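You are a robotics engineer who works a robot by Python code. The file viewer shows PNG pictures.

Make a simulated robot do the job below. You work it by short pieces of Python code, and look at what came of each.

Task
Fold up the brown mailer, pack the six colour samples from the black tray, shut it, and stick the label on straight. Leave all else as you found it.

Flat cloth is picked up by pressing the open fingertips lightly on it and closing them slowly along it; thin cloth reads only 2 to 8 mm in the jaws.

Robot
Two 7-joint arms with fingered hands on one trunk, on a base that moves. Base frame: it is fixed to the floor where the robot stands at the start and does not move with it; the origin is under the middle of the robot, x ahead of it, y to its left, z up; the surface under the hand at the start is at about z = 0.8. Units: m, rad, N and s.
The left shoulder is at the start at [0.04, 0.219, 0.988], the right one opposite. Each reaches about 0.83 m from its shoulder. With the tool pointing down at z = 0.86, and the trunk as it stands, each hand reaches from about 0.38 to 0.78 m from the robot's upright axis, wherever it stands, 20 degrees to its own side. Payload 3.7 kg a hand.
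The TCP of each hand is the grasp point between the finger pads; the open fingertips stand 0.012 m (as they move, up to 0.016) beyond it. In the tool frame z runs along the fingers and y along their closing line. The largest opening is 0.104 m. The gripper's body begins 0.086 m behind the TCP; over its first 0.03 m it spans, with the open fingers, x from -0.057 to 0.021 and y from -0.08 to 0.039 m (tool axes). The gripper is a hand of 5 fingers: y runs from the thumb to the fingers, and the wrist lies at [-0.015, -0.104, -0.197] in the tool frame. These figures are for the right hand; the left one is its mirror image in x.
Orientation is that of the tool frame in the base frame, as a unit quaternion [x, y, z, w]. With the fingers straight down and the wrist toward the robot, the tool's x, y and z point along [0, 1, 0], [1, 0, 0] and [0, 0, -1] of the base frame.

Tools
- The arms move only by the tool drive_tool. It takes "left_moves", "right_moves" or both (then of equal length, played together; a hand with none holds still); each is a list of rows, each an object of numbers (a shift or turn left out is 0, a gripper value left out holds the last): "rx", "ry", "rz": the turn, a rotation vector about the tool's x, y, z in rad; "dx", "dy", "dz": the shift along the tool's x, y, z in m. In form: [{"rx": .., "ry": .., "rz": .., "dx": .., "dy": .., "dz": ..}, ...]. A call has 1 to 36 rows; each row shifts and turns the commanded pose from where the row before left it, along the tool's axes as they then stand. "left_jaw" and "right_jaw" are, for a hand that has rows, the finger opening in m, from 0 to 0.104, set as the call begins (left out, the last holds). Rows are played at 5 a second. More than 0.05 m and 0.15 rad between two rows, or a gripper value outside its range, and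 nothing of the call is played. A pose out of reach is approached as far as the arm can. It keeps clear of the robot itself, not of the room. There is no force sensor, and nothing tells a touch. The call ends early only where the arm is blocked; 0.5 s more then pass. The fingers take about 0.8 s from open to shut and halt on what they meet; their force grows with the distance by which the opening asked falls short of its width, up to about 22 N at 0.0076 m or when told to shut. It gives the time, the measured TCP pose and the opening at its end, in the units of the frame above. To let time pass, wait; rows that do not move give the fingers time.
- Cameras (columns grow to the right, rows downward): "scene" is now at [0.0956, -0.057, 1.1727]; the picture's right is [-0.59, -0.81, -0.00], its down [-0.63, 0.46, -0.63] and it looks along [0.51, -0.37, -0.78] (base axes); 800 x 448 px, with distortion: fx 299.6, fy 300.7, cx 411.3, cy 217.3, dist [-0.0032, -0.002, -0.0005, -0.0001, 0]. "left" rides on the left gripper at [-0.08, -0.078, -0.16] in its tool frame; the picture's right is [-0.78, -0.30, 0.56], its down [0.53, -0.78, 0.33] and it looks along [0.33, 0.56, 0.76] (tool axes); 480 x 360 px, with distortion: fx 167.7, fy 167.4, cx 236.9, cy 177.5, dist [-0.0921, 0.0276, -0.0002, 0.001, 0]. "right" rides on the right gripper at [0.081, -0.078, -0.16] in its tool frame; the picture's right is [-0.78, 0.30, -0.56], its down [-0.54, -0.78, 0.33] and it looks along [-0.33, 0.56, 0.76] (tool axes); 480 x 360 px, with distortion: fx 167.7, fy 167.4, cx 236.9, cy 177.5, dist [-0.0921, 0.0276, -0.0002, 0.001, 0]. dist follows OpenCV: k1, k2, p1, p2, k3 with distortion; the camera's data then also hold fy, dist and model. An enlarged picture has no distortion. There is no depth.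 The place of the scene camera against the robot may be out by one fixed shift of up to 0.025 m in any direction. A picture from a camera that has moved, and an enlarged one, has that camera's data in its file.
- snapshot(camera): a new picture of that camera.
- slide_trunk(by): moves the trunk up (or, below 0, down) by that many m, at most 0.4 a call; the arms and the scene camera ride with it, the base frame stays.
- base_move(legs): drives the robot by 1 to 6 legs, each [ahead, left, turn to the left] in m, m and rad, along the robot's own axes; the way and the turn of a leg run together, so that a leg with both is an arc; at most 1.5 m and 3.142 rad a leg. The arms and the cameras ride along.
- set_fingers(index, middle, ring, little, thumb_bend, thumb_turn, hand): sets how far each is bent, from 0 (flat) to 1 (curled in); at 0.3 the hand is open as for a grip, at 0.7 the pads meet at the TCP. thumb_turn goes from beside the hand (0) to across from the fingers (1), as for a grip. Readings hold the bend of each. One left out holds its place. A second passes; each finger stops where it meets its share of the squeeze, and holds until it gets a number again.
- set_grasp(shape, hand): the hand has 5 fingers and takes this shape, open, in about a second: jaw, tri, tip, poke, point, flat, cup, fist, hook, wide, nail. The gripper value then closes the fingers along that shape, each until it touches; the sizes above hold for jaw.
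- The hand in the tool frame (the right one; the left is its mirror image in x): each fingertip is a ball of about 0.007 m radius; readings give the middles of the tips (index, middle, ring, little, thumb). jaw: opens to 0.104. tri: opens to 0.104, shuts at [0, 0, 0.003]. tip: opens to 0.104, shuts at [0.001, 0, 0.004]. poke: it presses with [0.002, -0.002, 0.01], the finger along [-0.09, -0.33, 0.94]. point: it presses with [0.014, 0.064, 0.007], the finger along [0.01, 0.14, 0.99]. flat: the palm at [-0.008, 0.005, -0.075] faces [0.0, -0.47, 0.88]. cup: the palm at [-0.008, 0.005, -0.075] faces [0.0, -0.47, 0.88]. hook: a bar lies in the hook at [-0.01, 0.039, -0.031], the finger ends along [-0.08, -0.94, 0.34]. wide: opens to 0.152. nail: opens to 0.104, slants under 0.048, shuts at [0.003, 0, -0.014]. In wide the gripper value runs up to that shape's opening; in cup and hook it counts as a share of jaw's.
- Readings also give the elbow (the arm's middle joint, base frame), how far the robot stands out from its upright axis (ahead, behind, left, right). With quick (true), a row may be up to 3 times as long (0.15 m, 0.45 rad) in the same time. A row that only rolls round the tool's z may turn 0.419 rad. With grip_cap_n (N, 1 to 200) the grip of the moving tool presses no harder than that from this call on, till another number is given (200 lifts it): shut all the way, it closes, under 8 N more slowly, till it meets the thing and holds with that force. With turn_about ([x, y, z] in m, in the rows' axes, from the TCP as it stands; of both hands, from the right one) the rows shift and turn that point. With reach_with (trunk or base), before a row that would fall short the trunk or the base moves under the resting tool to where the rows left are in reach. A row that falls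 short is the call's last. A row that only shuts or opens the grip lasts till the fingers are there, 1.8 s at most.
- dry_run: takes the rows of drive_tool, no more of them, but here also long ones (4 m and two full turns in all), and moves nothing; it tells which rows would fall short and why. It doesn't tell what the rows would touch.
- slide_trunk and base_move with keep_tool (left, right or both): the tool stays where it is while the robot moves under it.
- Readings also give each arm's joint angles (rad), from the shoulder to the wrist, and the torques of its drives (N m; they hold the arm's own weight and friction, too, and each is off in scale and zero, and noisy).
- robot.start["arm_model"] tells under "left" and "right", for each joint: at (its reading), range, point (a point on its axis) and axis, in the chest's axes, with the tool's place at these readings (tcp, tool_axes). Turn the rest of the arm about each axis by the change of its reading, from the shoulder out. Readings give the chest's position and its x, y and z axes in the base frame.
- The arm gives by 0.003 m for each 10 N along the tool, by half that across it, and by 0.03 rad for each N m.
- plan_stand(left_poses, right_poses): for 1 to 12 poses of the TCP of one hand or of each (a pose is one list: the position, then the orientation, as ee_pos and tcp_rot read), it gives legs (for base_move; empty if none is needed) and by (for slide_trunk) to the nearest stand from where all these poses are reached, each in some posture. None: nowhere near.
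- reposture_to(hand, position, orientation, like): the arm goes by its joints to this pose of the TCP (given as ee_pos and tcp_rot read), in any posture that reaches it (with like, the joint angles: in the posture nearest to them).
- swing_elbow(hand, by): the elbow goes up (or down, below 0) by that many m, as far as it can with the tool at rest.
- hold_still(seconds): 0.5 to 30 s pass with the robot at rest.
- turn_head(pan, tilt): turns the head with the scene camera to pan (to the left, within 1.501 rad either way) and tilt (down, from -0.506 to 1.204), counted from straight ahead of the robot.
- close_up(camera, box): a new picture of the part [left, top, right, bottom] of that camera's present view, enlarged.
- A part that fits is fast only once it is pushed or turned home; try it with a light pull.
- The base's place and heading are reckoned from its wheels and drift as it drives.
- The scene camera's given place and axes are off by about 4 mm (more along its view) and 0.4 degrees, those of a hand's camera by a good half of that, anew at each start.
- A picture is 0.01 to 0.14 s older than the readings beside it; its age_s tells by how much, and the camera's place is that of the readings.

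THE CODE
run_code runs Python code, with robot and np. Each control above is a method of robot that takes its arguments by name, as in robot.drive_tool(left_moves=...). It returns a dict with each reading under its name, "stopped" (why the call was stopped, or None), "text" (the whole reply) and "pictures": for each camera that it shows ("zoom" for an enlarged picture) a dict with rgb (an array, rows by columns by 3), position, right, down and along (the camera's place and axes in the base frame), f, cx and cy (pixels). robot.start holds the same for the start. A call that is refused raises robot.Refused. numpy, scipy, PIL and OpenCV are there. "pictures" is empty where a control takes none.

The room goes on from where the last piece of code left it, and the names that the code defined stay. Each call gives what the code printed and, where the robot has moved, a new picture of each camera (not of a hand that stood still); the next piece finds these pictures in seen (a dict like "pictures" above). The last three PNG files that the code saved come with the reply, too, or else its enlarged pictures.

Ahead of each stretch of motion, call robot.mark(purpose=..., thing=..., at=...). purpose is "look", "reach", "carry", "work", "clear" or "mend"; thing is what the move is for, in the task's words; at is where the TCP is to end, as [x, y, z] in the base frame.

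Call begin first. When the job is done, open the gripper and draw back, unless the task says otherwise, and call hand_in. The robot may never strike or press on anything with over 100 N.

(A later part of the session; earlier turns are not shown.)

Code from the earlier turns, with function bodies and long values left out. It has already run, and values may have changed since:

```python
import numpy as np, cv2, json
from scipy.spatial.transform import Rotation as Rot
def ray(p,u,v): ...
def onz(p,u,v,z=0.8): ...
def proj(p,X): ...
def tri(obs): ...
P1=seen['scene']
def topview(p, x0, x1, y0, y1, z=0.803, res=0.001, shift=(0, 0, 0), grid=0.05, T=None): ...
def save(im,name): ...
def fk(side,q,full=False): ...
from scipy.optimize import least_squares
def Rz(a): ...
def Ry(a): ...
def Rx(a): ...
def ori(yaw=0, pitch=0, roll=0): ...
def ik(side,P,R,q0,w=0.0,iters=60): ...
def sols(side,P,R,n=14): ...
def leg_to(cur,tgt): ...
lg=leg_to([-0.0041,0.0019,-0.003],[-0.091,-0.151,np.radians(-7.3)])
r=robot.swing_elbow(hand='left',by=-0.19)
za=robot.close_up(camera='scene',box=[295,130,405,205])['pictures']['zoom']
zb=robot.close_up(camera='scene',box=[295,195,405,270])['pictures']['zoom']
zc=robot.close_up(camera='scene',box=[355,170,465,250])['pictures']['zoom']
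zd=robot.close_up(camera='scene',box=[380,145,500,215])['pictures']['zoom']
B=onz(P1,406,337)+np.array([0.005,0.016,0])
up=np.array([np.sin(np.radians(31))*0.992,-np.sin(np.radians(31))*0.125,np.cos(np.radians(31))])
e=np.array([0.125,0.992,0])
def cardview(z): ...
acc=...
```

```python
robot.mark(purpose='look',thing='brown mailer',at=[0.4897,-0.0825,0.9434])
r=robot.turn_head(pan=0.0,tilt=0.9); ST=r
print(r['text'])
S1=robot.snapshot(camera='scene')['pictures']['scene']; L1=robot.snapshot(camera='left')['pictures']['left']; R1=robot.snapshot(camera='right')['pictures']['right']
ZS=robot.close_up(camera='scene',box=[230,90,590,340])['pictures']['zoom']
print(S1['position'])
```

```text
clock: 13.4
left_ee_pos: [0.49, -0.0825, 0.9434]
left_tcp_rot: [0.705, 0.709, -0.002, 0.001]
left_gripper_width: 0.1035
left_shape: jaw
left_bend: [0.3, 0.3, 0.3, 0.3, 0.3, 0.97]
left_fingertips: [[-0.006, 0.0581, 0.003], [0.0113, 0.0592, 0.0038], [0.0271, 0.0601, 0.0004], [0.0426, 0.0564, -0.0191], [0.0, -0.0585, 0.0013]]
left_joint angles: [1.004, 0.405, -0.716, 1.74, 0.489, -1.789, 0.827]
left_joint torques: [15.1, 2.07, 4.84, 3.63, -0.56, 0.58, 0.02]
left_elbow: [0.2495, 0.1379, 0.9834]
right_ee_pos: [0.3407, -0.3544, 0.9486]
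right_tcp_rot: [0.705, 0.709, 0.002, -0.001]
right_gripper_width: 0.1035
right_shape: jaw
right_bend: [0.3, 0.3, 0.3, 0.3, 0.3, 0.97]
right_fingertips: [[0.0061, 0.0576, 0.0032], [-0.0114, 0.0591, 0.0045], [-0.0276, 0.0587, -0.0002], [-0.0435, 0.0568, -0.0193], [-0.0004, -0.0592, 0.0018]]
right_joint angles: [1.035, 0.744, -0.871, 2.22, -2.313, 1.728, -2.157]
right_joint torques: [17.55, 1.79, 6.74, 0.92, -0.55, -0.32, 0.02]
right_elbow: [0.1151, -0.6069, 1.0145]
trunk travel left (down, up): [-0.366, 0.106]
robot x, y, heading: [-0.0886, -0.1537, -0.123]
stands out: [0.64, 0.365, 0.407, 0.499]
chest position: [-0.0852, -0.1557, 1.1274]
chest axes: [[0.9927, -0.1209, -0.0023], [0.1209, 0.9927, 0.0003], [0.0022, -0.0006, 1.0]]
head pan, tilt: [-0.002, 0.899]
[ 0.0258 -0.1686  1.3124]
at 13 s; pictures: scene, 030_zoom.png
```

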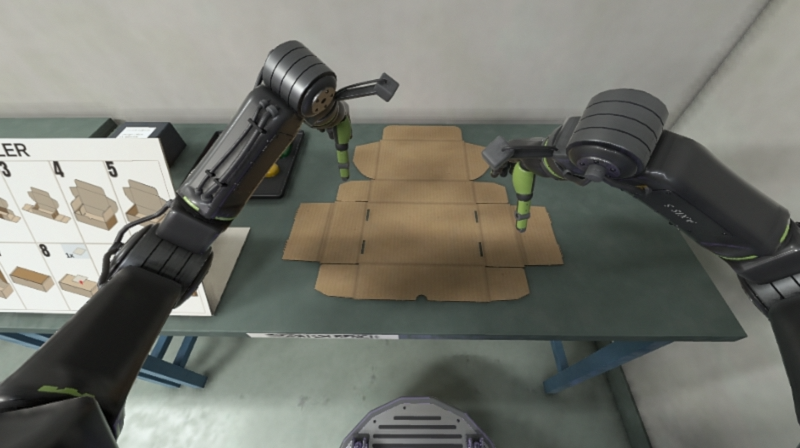

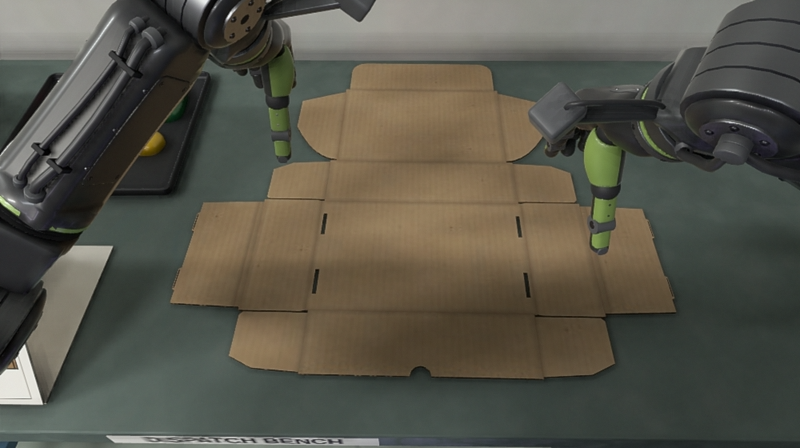

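```python
def zoom_at(cam,base,X,half=30,shift=(0,0,0)):
    u,v=proj(base,np.array(X)-np.array(shift))[0]; H,W=base['rgb'].shape[:2]
    hw=half*W/H
    box=[max(0,u-hw),max(0,v-half),min(W,u+hw),min(H,v+half)]
    return robot.close_up(camera=cam,box=[int(round(b)) for b in box])['pictures']['zoom']
def darkblob(z,X,shift=(0,0,0),rad=70):
    u,v=proj(z,np.array(X)-np.array(shift))[0]
    g=z['rgb'][...,0].astype(float); loc=cv2.medianBlur(z['rgb'][...,0].copy(),61).astype(float)
    m=((g<loc*0.62)).astype(np.uint8); n,lab,st,cen=cv2.connectedComponentsWithStats(m)
    c=[(np.hypot(*(cen[i]-(u,v))),i) for i in range(1,n) if st[i,4]>60]
    if not c: return None
    d,i=min(c); return cen[i],d,st[i,4]
slots0=[(0.453,-0.105,0.802),(0.369,-0.093,0.802),(0.420,-0.342,0.802),(0.337,-0.331,0.802)]
OBS=[]
for X in slots0:
    o={}
    for cam,b,sh in (('scene',S1,(0.005,0.016,0)),('left',L1,(0,0,0)),('right',R1,(0,0,0))):
        u,v=proj(b,np.array(X)-sh)[0]
        if not(15<u<b['rgb'].shape[1]-15 and 15<v<b['rgb'].shape[0]-15): continue
        z=zoom_at(cam,b,X,38 if cam=='scene' else 32,sh); d=darkblob(z,X,sh)
        if d is not None: o[cam]=(z,*d[0]); print(cam,np.round(d[0],1),round(d[1],1),d[2],onz(z,*d[0],0.802))
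    OBS.append(o)
    if 'left' in o and 'right' in o: print(' tri',tri([o['left'],o['right']]))
save(np.hstack([L1['rgb'],R1['rgb']]),'a.png')
```

```text
scene [409.9 229.6] 10.0 832 [ 0.445 -0.124  0.802]
left [229.6 193.2] 21.9 1797 [ 0.4476 -0.1015  0.802 ]
right [227.9 182.6] 10.9 1397 [ 0.4494 -0.1043  0.802 ]
 tri (array([ 0.4485, -0.1029,  0.8021]), [0.0017, 0.0017])
scene [408.5 224.7] 8.6 1074 [ 0.3629 -0.1118  0.802 ]
left [238.6 204.5] 27.2 2676 [ 0.3634 -0.0898  0.802 ]
right [215.1 184.3] 14.8 2637 [ 0.3659 -0.0922  0.802 ]
 tri (array([ 0.3646, -0.0915,  0.8035]), [0.0017, 0.0017])
scene [403.5 233.3] 8.0 847 [ 0.4115 -0.3582  0.802 ]
right [239.  186.3] 10.8 957 [ 0.4155 -0.3422  0.802 ]
scene [397.8 231.3] 8.1 1072 [ 0.3288 -0.346   0.802 ]
right [239.4 188. ] 14.8 1468 [ 0.3323 -0.3307  0.802 ]
at 13 s; pictures: a.png
```

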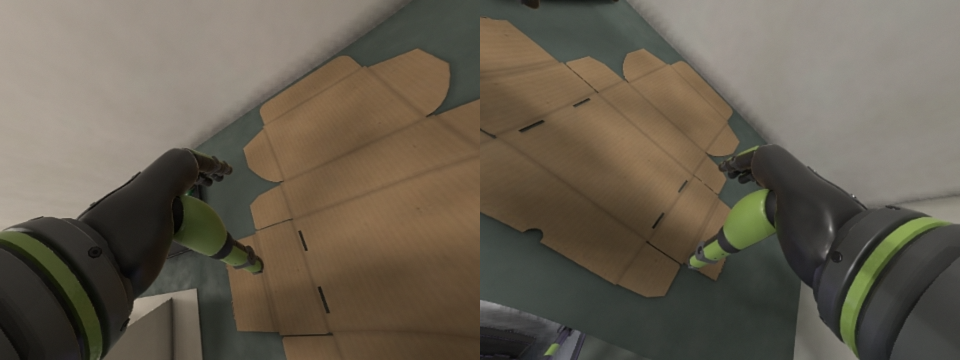

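```python
def pose(r,side): return np.array(r[side+'_ee_pos']),Rot.from_quat(r[side+'_tcp_rot']).as_matrix()
def tips(r,side):
    p,R=pose(r,side); return p+np.array(r[side+'_fingertips'])@R.T
SH=np.array([-0.003,0.019,0.008])
ims=[];ZT={}
for sd in ('left','right'):
    X=tips(ST,sd)[4]; z=zoom_at('scene',S1,X,37,SH); ZT[sd]=z
    im=z['rgb'].copy(); u,v=proj(z,X-SH)[0]; rad=0.007*z['f']/((X-SH-z['position'])@z['along'])
    cv2.circle(im,(int(round(u)),int(round(v))),int(rad),(255,0,0),1); print(sd,X,u,v,rad)
    ims.append(cv2.resize(im[int(v)-150:int(v)+70,int(u)-110:int(u)+110],None,fx=2.5,fy=2.5,interpolation=cv2.INTER_CUBIC))
save(np.hstack(ims),'a.png')
ims=[]
for sd,b in (('left',L1),('right',R1)):
    X=tips(ST,sd)[4]; z=zoom_at(sd,b,X,30)
    im=z['rgb'].copy(); u,v=proj(z,X)[0]; rad=0.007*z['f']/((X-z['position'])@z['along'])
    cv2.circle(im,(int(round(u)),int(round(v))),int(rad),(255,0,0),1); ims.append(im)
save(np.hstack(ims),'b.png')
```

```text
left [ 0.4315 -0.0828  0.9422] 401.6020734736148 222.59097339815128 23.378546040822894
right [ 0.2815 -0.3551  0.9467] 397.0772935612741 225.50015284140628 27.10886985901174
at 13 s; pictures: a.png, b.png
```

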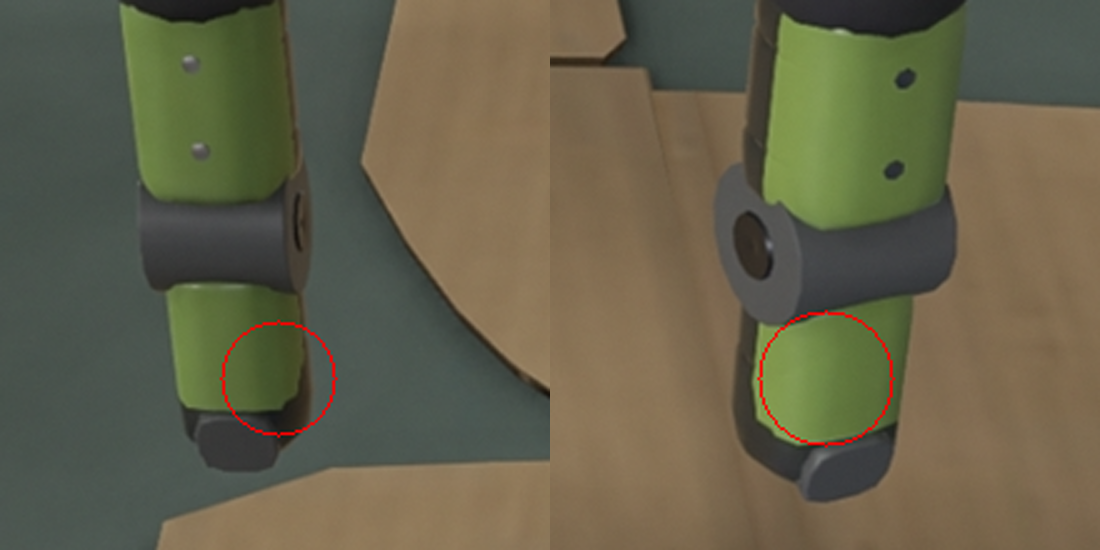

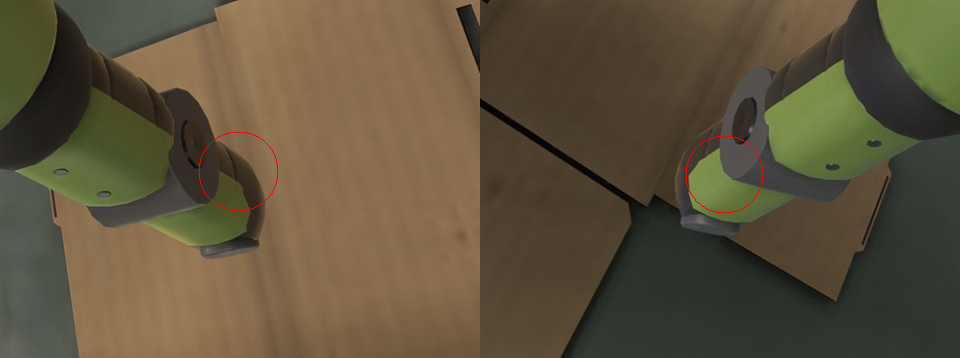

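```python
ZH={'left':zoom_at('left',L1,tips(ST,'left')[4],30),'right':zoom_at('right',R1,tips(ST,'right')[4],30)}
CAL={'scene':np.r_[SH,0,0,0],'left':np.zeros(6),'right':np.zeros(6)}
def corr(p,cam,c=None):
    c=CAL[cam] if c is None else c
    M=np.array([p['right'],p['down'],p['along']]).T
    q=dict(p); q['position']=np.array(p['position'])+(c[:3] if cam=='scene' else M@c[:3])
    M2=M@Rot.from_rotvec(c[3:]).as_matrix(); q['right'],q['down'],q['along']=M2.T
    return q
def rres(p,u,v,X):
    o,d=ray(p,u,v); w=X-o; return (w-d*(w@d))
nailobs={'left':[('scene',ZT['left'],385.8,248.8),('left',ZH['left'],230,249)],'right':[('scene',ZT['right'],405.8,263.8),('right',ZH['right'],229,225)]}
def resid(x):
    c={'scene':x[0:6],'left':x[6:12],'right':x[12:18]}; zt,bx,by,ba,su,sv=x[18:24]; nl=x[24:27]; out=[]
    for (a,b),o in zip(((1,1),(-1,1),(1,-1),(-1,-1)),OBS):
        X=np.array([bx,by,zt])+Rz(np.degrees(ba))@np.array([a*su,b*sv,0])
        for cam,(z,u,v) in o.items(): out+=list(rres(corr(z,cam,c[cam]),u,v,X)/0.0006)
    for sd in nailobs:
        p,R=pose(ST,sd); X=p+R@(nl*np.array([-1 if sd=='left' else 1,1,1]))
        for cam,z,u,v in nailobs[sd]: out+=list(rres(corr(z,cam,c[cam]),u,v,X)/0.0008)
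    out+=list(x[0:3]/0.02)+list(x[3:6]/0.005)+list(x[6:9]/0.002)+list(x[9:12]/0.003)+list(x[12:15]/0.002)+list(x[15:18]/0.003)+[(zt-0.8015)/0.004,nl[0]/0.002,(nl[1]+0.067)/0.003,(nl[2]-0.005)/0.004]
    return np.array(out)
x0=np.r_[CAL['scene'],np.zeros(12),0.802,0.39,-0.217,-0.14,0.042,0.12,0,-0.066,0.005]
f=least_squares(resid,x0,x_scale=0.001); x=f.x
print(f.cost,x[:6],x[6:12],x[12:18],x[18:24],np.degrees(x[21]),x[24:],sep='\n')
print(np.sqrt(np.diag(np.linalg.inv(f.jac.T@f.jac))))
CAL={'scene':x[0:6],'left':x[6:12],'right':x[12:18]}
BO=np.array([x[19],x[20],0.8]); BA=np.degrees(x[21])
def W(p): return BO+np.array(p,float)@Rz(BA).T
def Bx(P): return (np.array(P,float)-BO)@Rz(BA)
save(topview(corr(ZS,'scene'),-0.22,0.42,-0.32,0.32,z=0.003,res=0.0005,T=W),'a.png')
```

```text
5.120461885977801
[ 0.0003  0.014   0.0079 -0.0028 -0.0039 -0.0026]
[ 0.0033 -0.002   0.0003  0.0009  0.0017 -0.001 ]
[ 0.0004  0.0007  0.     -0.0002  0.0012 -0.0001]
[ 0.8041  0.3897 -0.2189 -0.1406  0.0419  0.1194]
-8.053394247849711
[-0.0017 -0.0678  0.0021]
[0.0029 0.0025 0.003  0.0043 0.0041 0.0026 0.0012 0.0014 0.0016 0.0029 0.0028 0.0028 0.0012 0.0013 0.0015 0.0027 0.0026 0.0025 0.0022 0.0015 0.0006 0.003
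 0.0003 0.0008 0.001  0.0014 0.0019]
at 13 s; pictures: a.png
```

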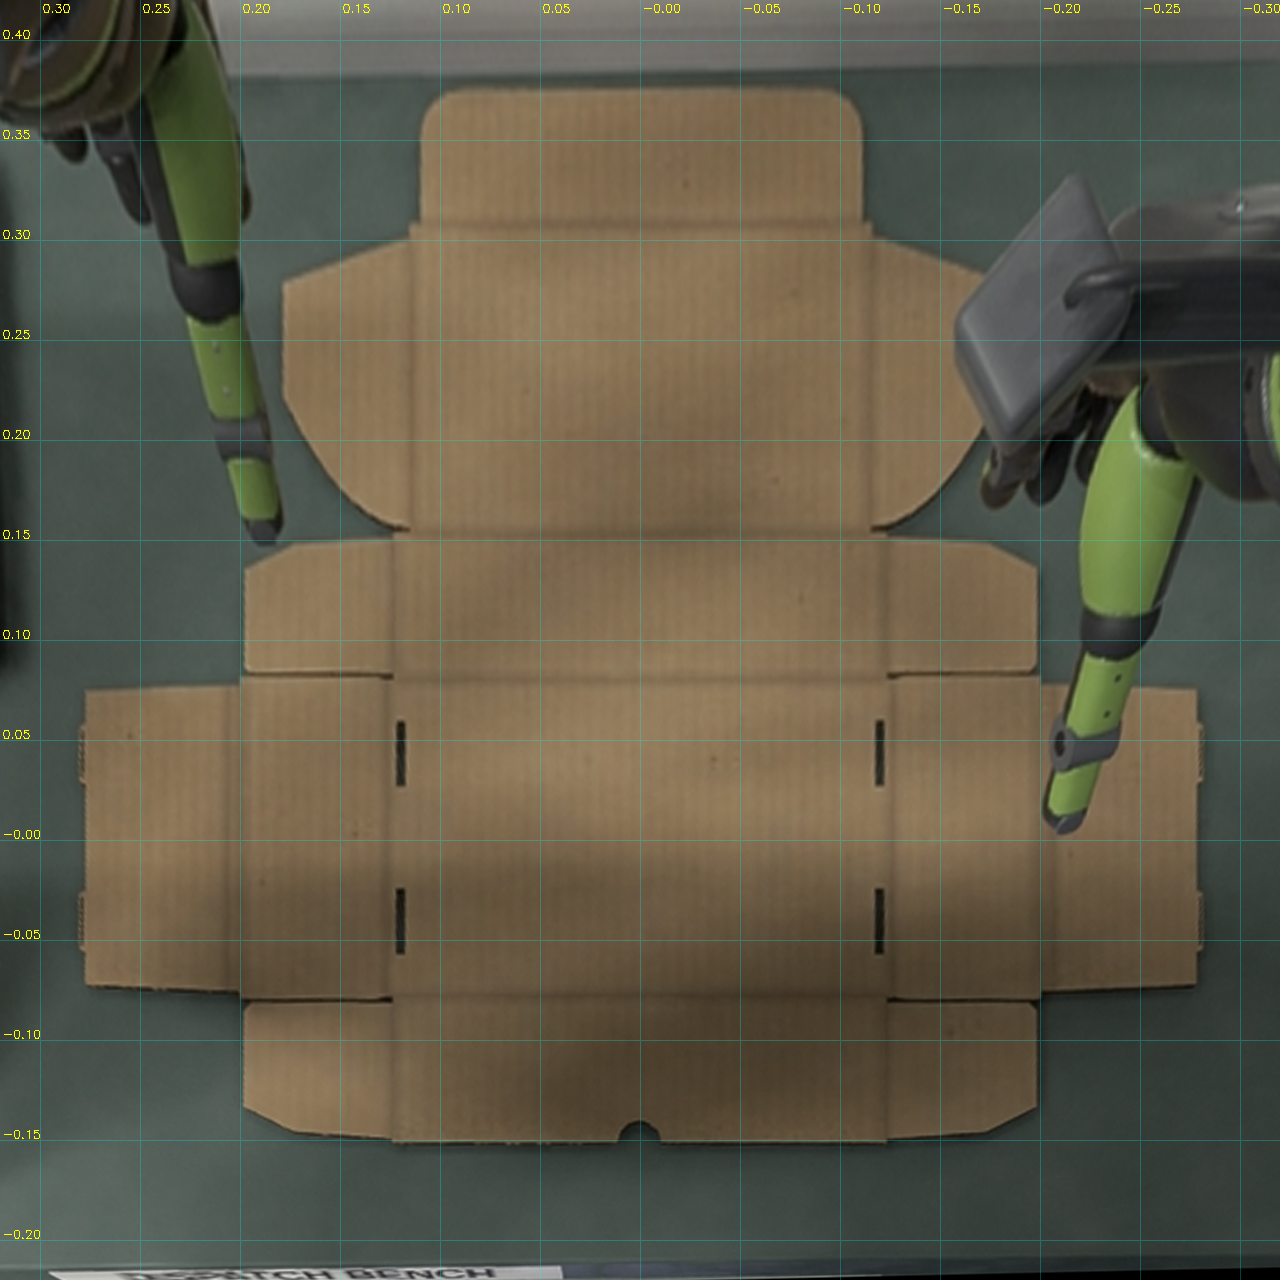

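```python
from scipy.spatial.transform import Slerp
S1c=corr(S1,'scene')
print('right wall/floor',Bx(onz(S1c,622,370,0)),Bx(onz(S1c,655,440,0)),'table right',Bx(onz(S1c,746,337,0.8)))
print('card',Bx(onz(S1c,212,316,0.8)),Bx(onz(S1c,250,228,0.8)))
def OB(yaw=0,pitch=0,roll=0): return Rz(BA)@ori(yaw,pitch,roll)
CMD={s:pose(ST,s) for s in ('left','right')}
def interp(keys,start,step=0.04,astep=0.13,n=None,ease=True):
    # keys: list of (P,R); gives evenly timed poses along the polyline
    K=[start]+list(keys); c=[0]
    for (p0,R0),(p1,R1) in zip(K[:-1],K[1:]):
        c.append(c[-1]+max(np.linalg.norm(p1-p0)/step,Rot.from_matrix(R0.T@R1).magnitude()/astep,1e-6))
    c=np.array(c); N=n or int(np.ceil(c[-1]))+(1 if ease and c[-1]>2 else 0)
    w=np.ones(N)
    if ease and N>2: w[0]=w[-1]=0.5
    t=np.cumsum(w)/w.sum()*c[-1]; t[-1]=c[-1]
    sl=Slerp(c,Rot.from_matrix([k[1] for k in K])); Ps=np.array([k[0] for k in K])
    return [(np.array([np.interp(x,c,Ps[:,i]) for i in range(3)]),sl(min(x,c[-1])).as_matrix()) for x in t]
def rows_of(poses,start):
    p0,R0=start; out=[]
    for p,R in poses:
        d=R0.T@(p-p0); rv=Rot.from_matrix(R0.T@R).as_rotvec()
        out.append(dict(dx=float(d[0]),dy=float(d[1]),dz=float(d[2]),rx=float(rv[0]),ry=float(rv[1]),rz=float(rv[2]))); p0,R0=p,R
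    return out
def chest(r): return np.array(r['chest position']),np.array(r['chest axes'])
def chestM(r):
    c,A=chest(r); h=r['robot x, y, heading'][2]
    return c,(A if abs(A[1,0]-np.sin(h))<abs(A[0,1]-np.sin(h)) else A.T)
CB=np.array([-0.18,0.365,0]); 
def card_dist(Pb):
    d=np.atleast_2d(Pb)-CB; upv=np.array([np.sin(np.radians(31)),0,np.cos(np.radians(31))])
    a=np.clip(d[:,1],0,0.41); b=np.clip(d@upv,0,0.305)
    return np.linalg.norm(d-a[:,None]*np.array([0,1,0])-b[:,None]*upv,axis=1)
def simarm(side,poses,r=None,q=None,show=3):
    r=r or ST; c,A=chestM(r); q=np.array(r[side+'_joint angles']) if q is None else q
    for i,(p,R) in enumerate(poses):
        q,e,m,pts=ik(side,A.T@(p-c),A.T@R,q); pw=Bx(pts@A.T+c)
        seg=np.vstack([np.linspace(pw[1],pw[3],8),np.linspace(pw[3],pw[5],8),np.linspace(pw[5],Bx(p),6)])
        if i%show==0 or i==len(poses)-1: print(side,i,'err %.4f marg %.2f'%(e,m),'elbow',pw[3].round(3),'card %.3f'%card_dist(seg).min(),q.round(2))
    return q
def report(r,sides=('left','right')):
    for s in sides:
        p,R=pose(r,s); pc,Rc=CMD[s]
        print(s,'tcp',Bx(p),'meas-cmd mm',((p-pc)@Rz(BA)*1000).round(1),'rot',Rot.from_matrix(Rz(-BA)@R@Rc.T@Rz(BA)).as_rotvec().round(3),'w',r[s+'_gripper_width'],'elbow',Bx(r[s+'_elbow']).round(3),'q',np.round(r[s+'_joint angles'],2))
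        print('   tips',Bx(tips(r,s)).round(4).tolist())
def drive(left=None,right=None,dry=False,quiet=False,**kw):
    global ST
    n=max(len(left or []),len(right or [])); P={}
    for s,ps in (('left',left),('right',right)):
        if ps: P[s]=list(ps)+[ps[-1]]*(n-len(ps))
    for a in range(0,n,36):
        args={s+'_moves':rows_of(ps[a:a+36],CMD[s] if (not dry or a==0) else ps[a-1]) for s,ps in P.items()}
        if dry:
            print(robot.dry_run(**args)['text']); return
        r=robot.drive_tool(**args,**kw); ST=r
        for s,ps in P.items(): CMD[s]=ps[a:a+36][-1]
        if r['stopped']:
            print('STOPPED',r['stopped']); print(r['text'][:400]); report(r,tuple(P)); 
            for s in P: CMD[s]=pose(r,s)
            return r
    if not quiet: print('t',r['clock']); report(r,tuple(P))
    return r
Lp=interp([(W((0.025,0.07,0.04)),OB(-40,0))],CMD['left'])
Rp=interp([(W((-0.135,-0.055,0.045)),OB(10,12))],CMD['right'],n=len(Lp))
simarm('left',Lp); simarm('right',Rp)
drive(Lp,Rp,dry=True)
```

```text
right wall/floor [-0.0897 -0.8246 -0.8   ] [-0.3163 -0.8506 -0.8   ] table right [-0.2047 -0.5488  0.    ]
card [-0.1875  0.3689  0.    ] [0.0039 0.3696 0.    ]
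left 0 err 0.0000 marg 0.25 elbow [-0.191  0.337  0.176] card 0.104 [ 0.99  0.41 -0.72  1.76  0.51 -1.76  0.79]
left 3 err 0.0000 marg 0.46 elbow [-0.213  0.35   0.153] card 0.106 [ 0.88  0.46 -0.75  1.81  0.63 -1.55  0.55]
left 6 err 0.0000 marg 0.65 elbow [-0.228  0.354  0.138] card 0.106 [ 0.81  0.47 -0.81  1.79  0.78 -1.36  0.25]
left 7 err 0.0000 marg 0.68 elbow [-0.23   0.353  0.136] card 0.106 [ 0.8   0.47 -0.82  1.78  0.81 -1.33  0.19]
right 0 err 0.0000 marg 0.26 elbow [-0.218 -0.419  0.21 ] card 0.502 [ 1.01  0.74 -0.89  2.25 -2.35  1.72 -2.13]
right 3 err 0.0000 marg 0.09 elbow [-0.228 -0.405  0.174] card 0.464 [ 0.88  0.69 -1.05  2.42 -2.65  1.74 -1.98]
right 6 err 0.0038 marg 0.00 elbow [-0.179 -0.381  0.231] card 0.427 [ 1.22  0.61 -1.74  2.49 -2.86  1.71 -1.46]
right 7 err 0.0018 marg 0.00 elbow [-0.157 -0.359  0.266] card 0.420 [ 1.37  0.53 -1.94  2.49 -2.86  1.7  -1.27]
every row is in reach
left fingertips at the last pose, as now bent (base frame): [[0.458, -0.2, 0.838], [0.471, -0.189, 0.837], [0.484, -0.179, 0.841], [0.493, -0.166, 0.86], [0.384, -0.109, 0.839]]
right fingertips at the last pose, as now bent (base frame): [[0.304, -0.246, 0.855], [0.306, -0.263, 0.854], [0.305, -0.28, 0.858], [0.3, -0.295, 0.876], [0.189, -0.256, 0.831]]
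at 13 s; pictures: scene
```

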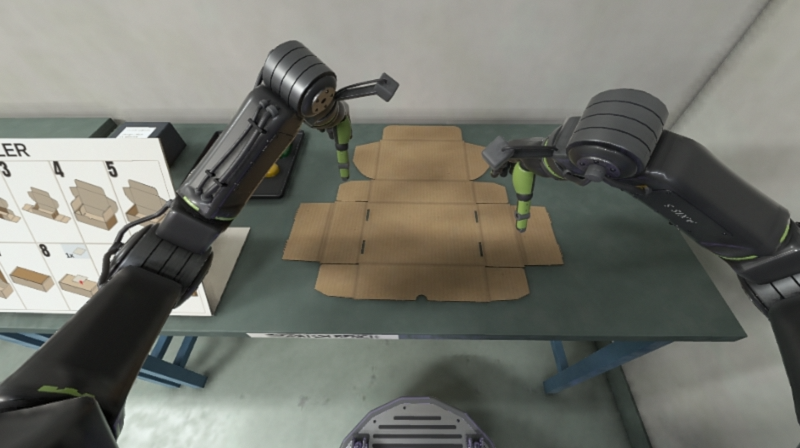

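```python
c,A=chestM(ST)
Pt,Rt=W((-0.10,-0.09,0.12)),OB(20,10)
q,e,m,pts=ik('right',A.T@(Pt-c),A.T@Rt,[0.9,0.5,-0.9,2.0,0.6,-1.5,0.5]); print(q,e,m,Bx(pts@A.T+c)[3])
q0=np.array(ST['right_joint angles'])
for t in np.linspace(0,1,7): 
    p,RR,pts,_=fk('right',q0+(q-q0)*t,True); print(Bx(A@p+c),Bx(A@pts[3]+c))
robot.mark(purpose='reach',thing='front wall of the brown mailer',at=Pt.tolist())
try:
    r=robot.reposture_to(hand='right',position=Pt.tolist(),orientation=Rot.from_matrix(Rt).as_quat().tolist(),like=q.tolist()); ST=r
    CMD['right']=(Pt,Rt); print(r['stopped'],r['clock']); report(r)
except robot.Refused as ex: print('refused',ex)
```

```text
[ 0.7075  0.6483 -0.8155  2.5133  0.4944 -1.7214  0.892 ] 0.003271143684055358 0.0 [-0.252  -0.3969  0.1385]
[-0.0304 -0.1405  0.149 ] [-0.2157 -0.4197  0.2151]
[-0.1242  0.016   0.2049] [-0.2196 -0.416   0.2018]
[-0.1839  0.0609  0.3502] [-0.2244 -0.4123  0.1887]
[-0.1276  0.0162  0.4497] [-0.23   -0.4085  0.1758]
[-0.0271 -0.0359  0.4055] [-0.2365 -0.4047  0.163 ]
[-0.0059 -0.0612  0.257 ] [-0.2438 -0.4008  0.1506]
[-0.0979 -0.0911  0.1185] [-0.252  -0.3969  0.1385]
None 19.3
left tcp [0.0798 0.1487 0.1435] meas-cmd mm [-0.4 -0.5  0.1] rot [ 0. -0. -0.] w 0.1035 elbow [-0.189  0.334  0.183] q [ 1.    0.4  -0.72  1.74  0.49 -1.79  0.83]
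   tips [[0.1382, 0.1512, 0.1404], [0.1367, 0.1684, 0.1396], [0.1353, 0.1842, 0.1429], [0.1294, 0.1991, 0.1623], [0.0219, 0.1401, 0.1423]]
right tcp [-0.0988 -0.0899  0.1187] meas-cmd mm [ 1.2  0.1 -1.3] rot [ 0.    -0.001  0.003] w 0.1035 elbow [-0.247 -0.404  0.152] q [ 0.76  0.68 -0.87  2.52  0.51 -1.69  0.94]
   tips [[-0.0472, -0.0644, 0.1256], [-0.0395, -0.0803, 0.1246], [-0.0351, -0.0959, 0.1291], [-0.0345, -0.1126, 0.1476], [-0.1531, -0.1103, 0.1066]]
at 19 s; pictures: scene, right
```

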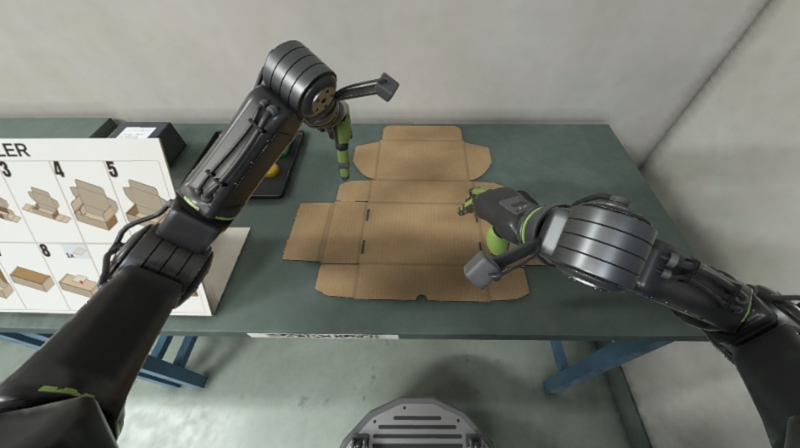

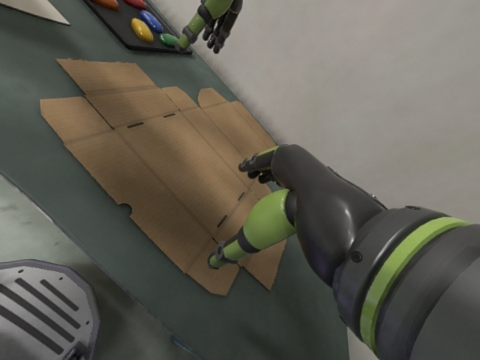

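```python
Lp=interp([(W((0.025,0.07,0.03)),OB(-40,0))],CMD['left'])
Rp=interp([(W((-0.128,-0.045,0.03)),OB(8,8))],CMD['right'],n=len(Lp))
simarm('right',Rp)
robot.mark(purpose='reach',thing='front wall of the brown mailer',at=Rp[-1][0].tolist())
r=robot.set_grasp(shape='nail',hand='right'); print(r['right_fingertips'])
r=drive(Lp,Rp,left_jaw=0.02,right_jaw=0.046)
print(r['right_fingertips'],r['right_bend'],r['left_fingertips'],r['chest position'])
```

```text
right 0 err 0.0025 marg 0.00 elbow [-0.248 -0.401  0.148] card 0.452 [ 0.75  0.67 -0.9   2.51  0.47 -1.7   0.96]
right 3 err 0.0000 marg 0.02 elbow [-0.254 -0.376  0.12 ] card 0.433 [ 0.67  0.58 -1.04  2.49  0.25 -1.77  1.05]
right 6 err 0.0000 marg 0.09 elbow [-0.264 -0.35   0.095] card 0.414 [ 0.6   0.49 -1.17  2.42  0.05 -1.81  1.14]
right 7 err 0.0001 marg 0.11 elbow [-0.266 -0.346  0.091] card 0.411 [ 0.59  0.48 -1.19  2.41  0.02 -1.81  1.15]
[[-0.0005, 0.0575, 0.0024], [-0.0097, -0.0034, -0.0438], [-0.024, -0.0073, -0.0499], [-0.0353, -0.0084, -0.0561], [-0.0004, -0.0592, 0.0018]]
t 22.9
left tcp [0.0238 0.0693 0.0304] meas-cmd mm [-1.2 -0.7  0.4] rot [-0.002 -0.005 -0.   ] w 0.0193 elbow [-0.237  0.354  0.132] q [ 0.78  0.48 -0.82  1.78  0.79 -1.31  0.18]
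   tips [[0.0327, 0.0538, 0.0265], [0.0433, 0.0668, 0.0262], [0.0543, 0.0787, 0.0307], [0.0656, 0.0891, 0.0432], [0.0092, 0.0807, 0.0277]]
right tcp [-0.1262 -0.0437  0.0296] meas-cmd mm [ 1.8  1.3 -0.4] rot [ 0.002  0.004 -0.   ] w 0.0459 elbow [-0.27  -0.343  0.09 ] q [ 0.58  0.47 -1.17  2.4   0.02 -1.81  1.14]
   tips [[-0.0991, -0.0392, 0.0477], [-0.1351, -0.0544, 0.0757], [-0.1371, -0.0701, 0.0822], [-0.1364, -0.0827, 0.0894], [-0.1583, -0.0468, 0.0394]]
[[0.0008, 0.0296, -0.0142], [-0.0092, -0.004, -0.0471], [-0.0245, -0.0072, -0.0541], [-0.037, -0.0073, -0.0615], [0.0014, -0.0306, -0.0141]] [0.61, 0.93, 0.95, 0.96, 0.39, 1.0] [[-0.0061, 0.0168, 0.004], [0.0106, 0.0166, 0.0043], [0.0268, 0.0174, -0.0001], [0.0421, 0.0194, -0.0126], [-0.0006, -0.0185, 0.0026]] [-0.0858, -0.1547, 1.1283]
at 23 s; pictures: scene, right, left
```

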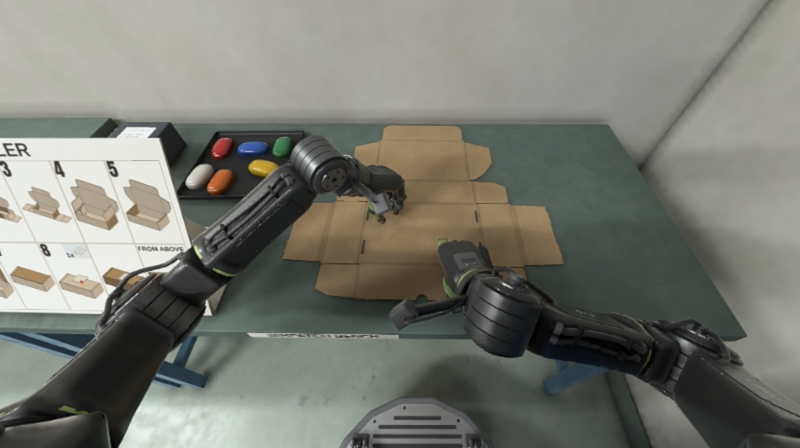

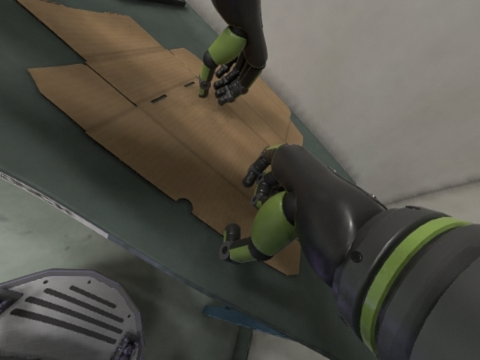

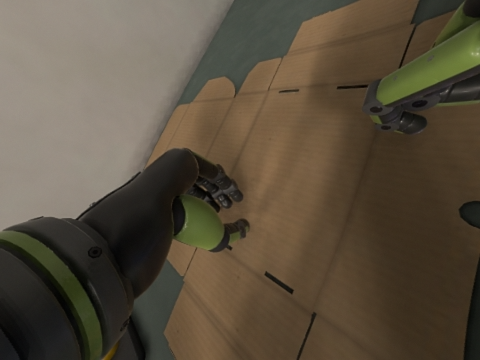

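```python
Rr=corr(seen['right'],'right'); Ll=corr(seen['left'],'left')
T=tips(ST,'right')
def mark_pts(z,pts,rad=0.007,col=(255,0,0),im=None):
    im=z['rgb'].copy() if im is None else im
    for X in np.atleast_2d(pts):
        u,v=proj(z,X)[0]; d=(X-z['position'])@z['along']
        if d>0.01 and abs(u)<5000 and abs(v)<5000: cv2.circle(im,(int(round(u)),int(round(v))),max(1,int(rad*z['f']/d)),col,1)
    return im
def zc(cam,box): return corr(robot.close_up(camera=cam,box=[int(round(b)) for b in box])['pictures']['zoom'],cam)
z1=zc('right',[195,205,275,275]); z2=zc('right',[215,135,315,215]); z3=zc('left',[350,60,450,150])
save(cv2.resize(np.hstack([mark_pts(z,T[[0,4]]) for z in (z1,z2,z3)]),None,fx=1.2,fy=1.2),'a.png')
```

```text
at 23 s; pictures: a.png
```

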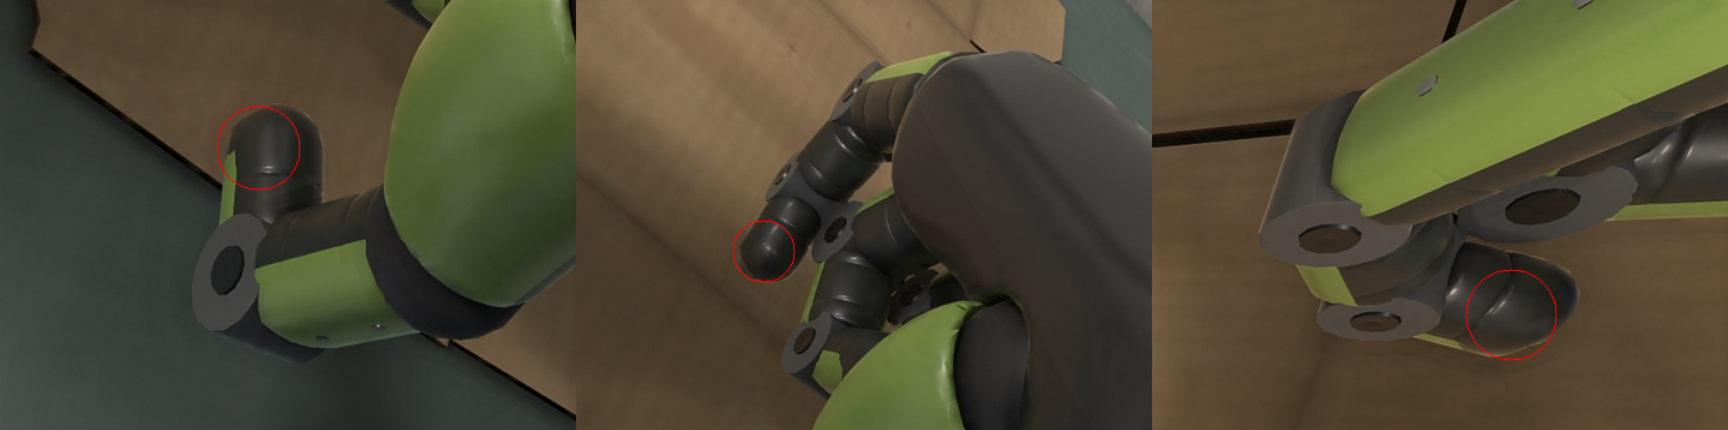

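```python
def on_tool_x(z,u,v,side,x,r=None):
    p,R=pose(r or ST,side); o,d=ray(z,u,v); o=R.T@(o-p); d=R.T@d; return o+d*(x-o[0])/d[0]
print('thumb IP',on_tool_x(z1,189,226,'right',0.011),'tip end',on_tool_x(z1,228,86,'right',0.001))
print('thumb MCP',on_tool_x(z1,380,230,'right',0.001))
print('index DIP',on_tool_x(z2,(783-576)/1.2,177/1.2,'right',0.011),on_tool_x(z3,186,268,'right',0.011))
print('index PIP',on_tool_x(z2,(852-576)/1.2,90/1.2,'right',0.013),on_tool_x(z3,148,199,'right',0.013))
p,R=pose(ST,'right')
for a,b in (((z2,(783-576)/1.2,177/1.2),(z3,186,268)),((z2,(852-576)/1.2,90/1.2),(z3,148,199)),((z2,(838-576)/1.2,230/1.2),(z3,(1541-1152)/1.2,206/1.2))):
    X,e=tri([a,b]); print(R.T@(X-p),e)
z=zc('left',[330,0,480,160]); save(cv2.resize(z['rgb'],None,fx=2,fy=2),'a.png')
```

```text
thumb IP [ 0.011  -0.0543 -0.035 ] tip end [ 0.001  -0.0223 -0.0135]
thumb MCP [ 0.001  -0.0509 -0.0684]
index DIP [ 0.011   0.0356 -0.0314] [ 0.011   0.0476 -0.0276]
index PIP [ 0.013   0.0473 -0.0511] [ 0.013   0.0573 -0.0488]
[ 0.0052  0.046  -0.0196] [0.0003, 0.0003]
[ 0.0084  0.0565 -0.0432] [0.0001, 0.0001]
[-0.0053  0.0328 -0.031 ] [0.0004, 0.0004]
at 23 s; pictures: a.png
```

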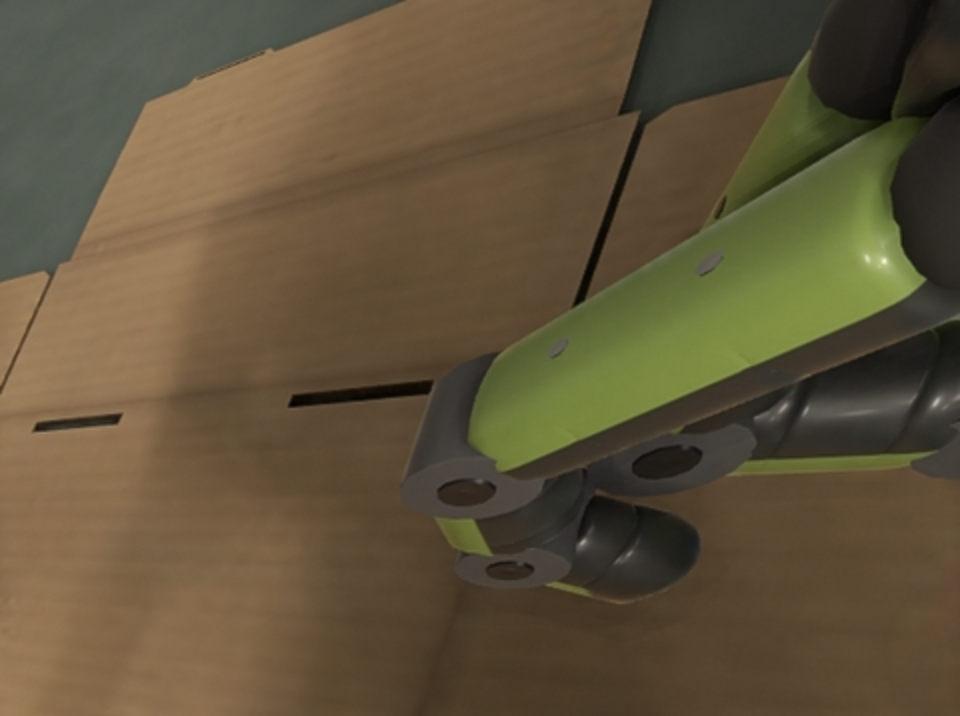

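```python
TH=np.array([0.0014,-0.0306,-0.0141]); IX=np.array([0.0008,0.0296,-0.0142])
def at(pb,R,off): return (W(pb)-R@np.array(off),R)
def tq(r,s): return np.round(r[s+'_joint torques'],2)
print(tq(ST,'left'),tq(ST,'right'))
Lp=interp([(W((0.025,0.07,0.012)),OB(-40,0))],CMD['left'],n=4)
Rp=interp([at((-0.163,-0.047,0.0105),OB(3,6),TH)],CMD['right'],n=4)
robot.mark(purpose='reach',thing='front wall of the brown mailer',at=Rp[-1][0].tolist())
r=drive(Lp,Rp)
print(tq(ST,'left'),tq(ST,'right')); print(r['right_fingertips'],r['left_fingertips'])
z1=zc('right',[180,190,290,285]); save(cv2.resize(mark_pts(z1,tips(ST,'right')[[0,4]]),None,fx=2,fy=2),'a.png')
```

```text
[14.07  3.24  5.36  4.63 -0.1   0.72 -0.02] [12.37  0.12  4.45  2.84 -0.66  0.26  0.01]
t 24.1
left tcp [0.0249 0.0707 0.0153] meas-cmd mm [-0.1  0.7  3.3] rot [-0.002 -0.005 -0.   ] w 0.0193 elbow [-0.241  0.353  0.127] q [ 0.75  0.47 -0.83  1.76  0.77 -1.27  0.16]
   tips [[0.0338, 0.0552, 0.0114], [0.0444, 0.0681, 0.0111], [0.0554, 0.08, 0.0156], [0.0667, 0.0905, 0.0281], [0.0103, 0.0821, 0.0126]]
right tcp [-0.1305 -0.0469 -0.0003] meas-cmd mm [ 0.6 -0.2  0. ] rot [-0.001  0.003  0.002] w 0.0459 elbow [-0.276 -0.342  0.082] q [ 0.54  0.46 -1.21  2.33 -0.04 -1.81  1.21]
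   tips [[-0.1026, -0.0446, 0.0168], [-0.1387, -0.0565, 0.0462], [-0.1418, -0.072, 0.0528], [-0.142, -0.0845, 0.0602], [-0.1624, -0.0472, 0.0106]]
[13.31  2.35  4.78  3.96 -0.03  0.48  0.02] [11.88  0.45  3.94  3.27 -0.7   0.22  0.04]
[[0.0008, 0.0296, -0.0142], [-0.0092, -0.004, -0.0471], [-0.0245, -0.0072, -0.0541], [-0.037, -0.0073, -0.0615], [0.0014, -0.0306, -0.0141]] [[-0.0061, 0.0168, 0.004], [0.0106, 0.0166, 0.0043], [0.0268, 0.0174, -0.0001], [0.0421, 0.0194, -0.0126], [-0.0006, -0.0185, 0.0026]]
at 24 s; pictures: scene, right, left, a.png
```

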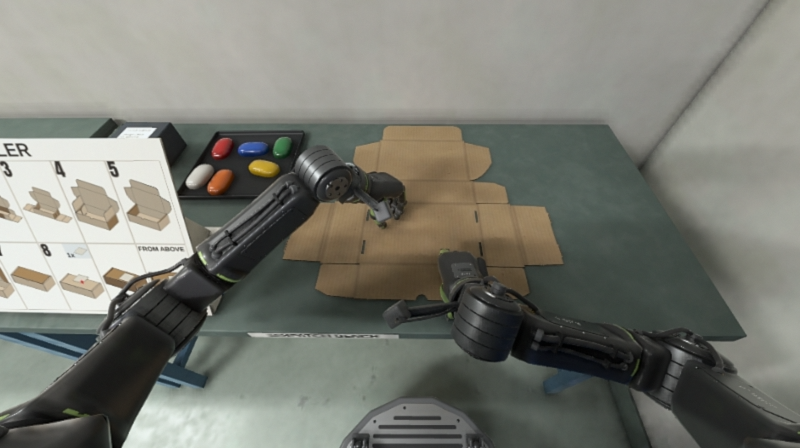

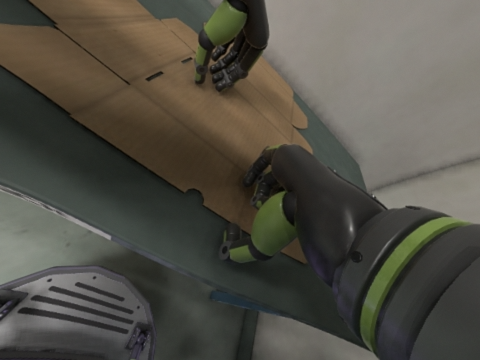

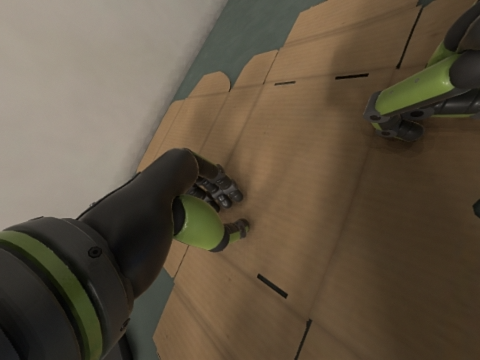

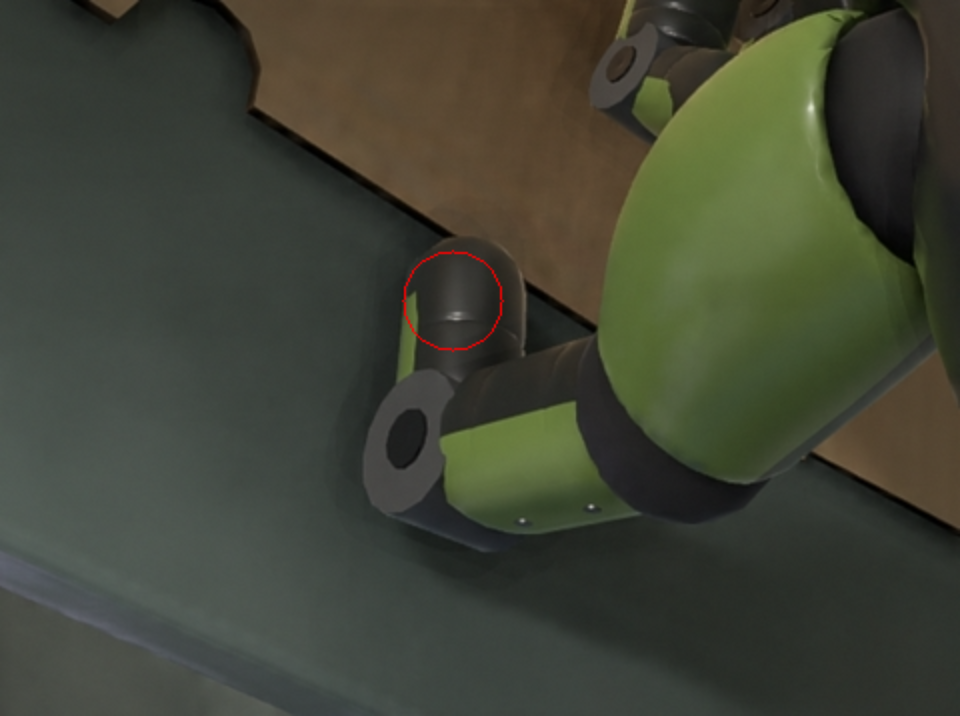

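```python
def jac(r,s):
    c,A=chestM(r); p,RR,pts,axs=fk(s,r[s+'_joint angles'],True); return (Rz(-BA)@A@np.cross(axs,p-pts).T)
print(jac(ST,'left')); print(jac(ST,'right'))
print(ST['text'])
```

```text
[[ 0.3136  0.0964  0.2425 -0.138  -0.1678  0.124  -0.0136]
 [ 0.0072  0.5488  0.1188 -0.2269 -0.1438 -0.1515 -0.0347]
 [ 0.4659 -0.1162  0.3065  0.2515 -0.0026  0.1062  0.0091]]
[[ 0.3287  0.0946  0.276  -0.1555 -0.178   0.045   0.0091]
 [ 0.0071 -0.4403 -0.0827  0.1509  0.0573  0.2091  0.0359]
 [ 0.3109 -0.1433  0.2144  0.2593 -0.1118  0.0529  0.01  ]]
clock: 24.1
left_ee_pos: [0.4242, -0.1524, 0.8153]
left_tcp_rot: [0.934, 0.358, 0.002, 0.002]
left_gripper_width: 0.0193
left_shape: jaw
left_bend: [0.62, 0.62, 0.62, 0.62, 0.63, 1.0]
left_fingertips: [[-0.0061, 0.0168, 0.004], [0.0106, 0.0166, 0.0043], [0.0268, 0.0174, -0.0001], [0.0421, 0.0194, -0.0126], [-0.0006, -0.0185, 0.0026]]
left_joint angles: [0.75, 0.471, -0.829, 1.759, 0.773, -1.269, 0.164]
left_joint torques: [13.31, 2.35, 4.78, 3.96, -0.03, 0.48, 0.02]
left_elbow: [0.2004, 0.1648, 0.9273]
right_ee_pos: [0.2539, -0.2471, 0.7997]
right_tcp_rot: [0.736, 0.675, 0.034, 0.038]
right_gripper_width: 0.0459
right_shape: nail
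right_bend: [0.61, 0.93, 0.95, 0.96, 0.39, 1.0]
right_fingertips: [[0.0008, 0.0296, -0.0142], [-0.0092, -0.004, -0.0471], [-0.0245, -0.0072, -0.0541], [-0.037, -0.0073, -0.0615], [0.0014, -0.0306, -0.0141]]
right_joint angles: [0.538, 0.456, -1.208, 2.327, -0.037, -1.81, 1.21]
right_joint torques: [11.88, 0.45, 3.94, 3.27, -0.7, 0.22, 0.04]
right_elbow: [0.0682, -0.5191, 0.8823]
left joints allow a turn about the tool's z of: [2.793, -1.396]
right joints allow a turn about the tool's z of: [0.698, -4.887]
trunk travel left (down, up): [-0.366, 0.106]
robot x, y, heading: [-0.0886, -0.1537, -0.123]
stands out: [0.573, 0.365, 0.426, 0.411]
chest position: [-0.0863, -0.1546, 1.1288]
chest axes: [[0.9927, -0.1209, -0.0011], [0.1209, 0.9927, -0.0002], [0.0011, 0.0, 1.0]]
head pan, tilt: [-0.002, 0.899]
at 24 s; pictures: none, as the robot has not moved
```

```python
Lp=interp([(W((0.025,0.07,0.008)),OB(-40,0))],CMD['left'],n=2)
Rp=[at((-0.162,-0.047,0.008),OB(3,6),TH)]+interp([at((-0.152,-0.047,0.008),OB(3,6),TH)],at((-0.162,-0.047,0.008),OB(3,6),TH),n=3,ease=False)
robot.mark(purpose='work',thing='front wall of the brown mailer',at=Rp[-1][0].tolist())
r=drive(Lp,Rp)
print(tq(ST,'left'),tq(ST,'right')); print(r['right_fingertips'],r['left_fingertips'])
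z1=zc('right',[180,190,290,285]); save(cv2.resize(mark_pts(z1,tips(ST,'right')[[0,4]]),None,fx=2,fy=2),'a.png')
```

```text
t 25.2
left tcp [0.0251 0.0705 0.015 ] meas-cmd mm [0.1 0.5 7. ] rot [ 0.001 -0.006 -0.   ] w 0.0206 elbow [-0.242  0.354  0.126] q [ 0.75  0.47 -0.83  1.75  0.77 -1.26  0.16]
   tips [[0.0341, 0.0551, 0.011], [0.0447, 0.068, 0.0108], [0.0557, 0.0799, 0.0153], [0.067, 0.0903, 0.0279], [0.0106, 0.082, 0.0123]]
right tcp [-0.122  -0.0464 -0.0038] meas-cmd mm [-1.9  0.3 -1. ] rot [-0.002  0.005  0.002] w 0.0467 elbow [-0.28  -0.343  0.082] q [ 0.55  0.46 -1.19  2.3  -0.02 -1.78  1.2 ]
   tips [[-0.094, -0.0441, 0.0133], [-0.1301, -0.056, 0.0427], [-0.1331, -0.0715, 0.0494], [-0.1333, -0.084, 0.0567], [-0.156, -0.0468, 0.0069]]
[ 9.59  2.59  2.91  3.66  0.21  0.17 -0.03] [14.25  0.56  5.73  2.3  -1.02  0.47  0.07]
[[0.0008, 0.0296, -0.0142], [-0.0092, -0.004, -0.0471], [-0.0245, -0.0072, -0.0541], [-0.037, -0.0073, -0.0615], [0.0015, -0.0328, -0.014]] [[-0.0061, 0.0168, 0.004], [0.0106, 0.0166, 0.0043], [0.0268, 0.0174, -0.0001], [0.0421, 0.0194, -0.0126], [-0.0006, -0.0185, 0.0026]]
at 25 s; pictures: scene, right, a.png
```

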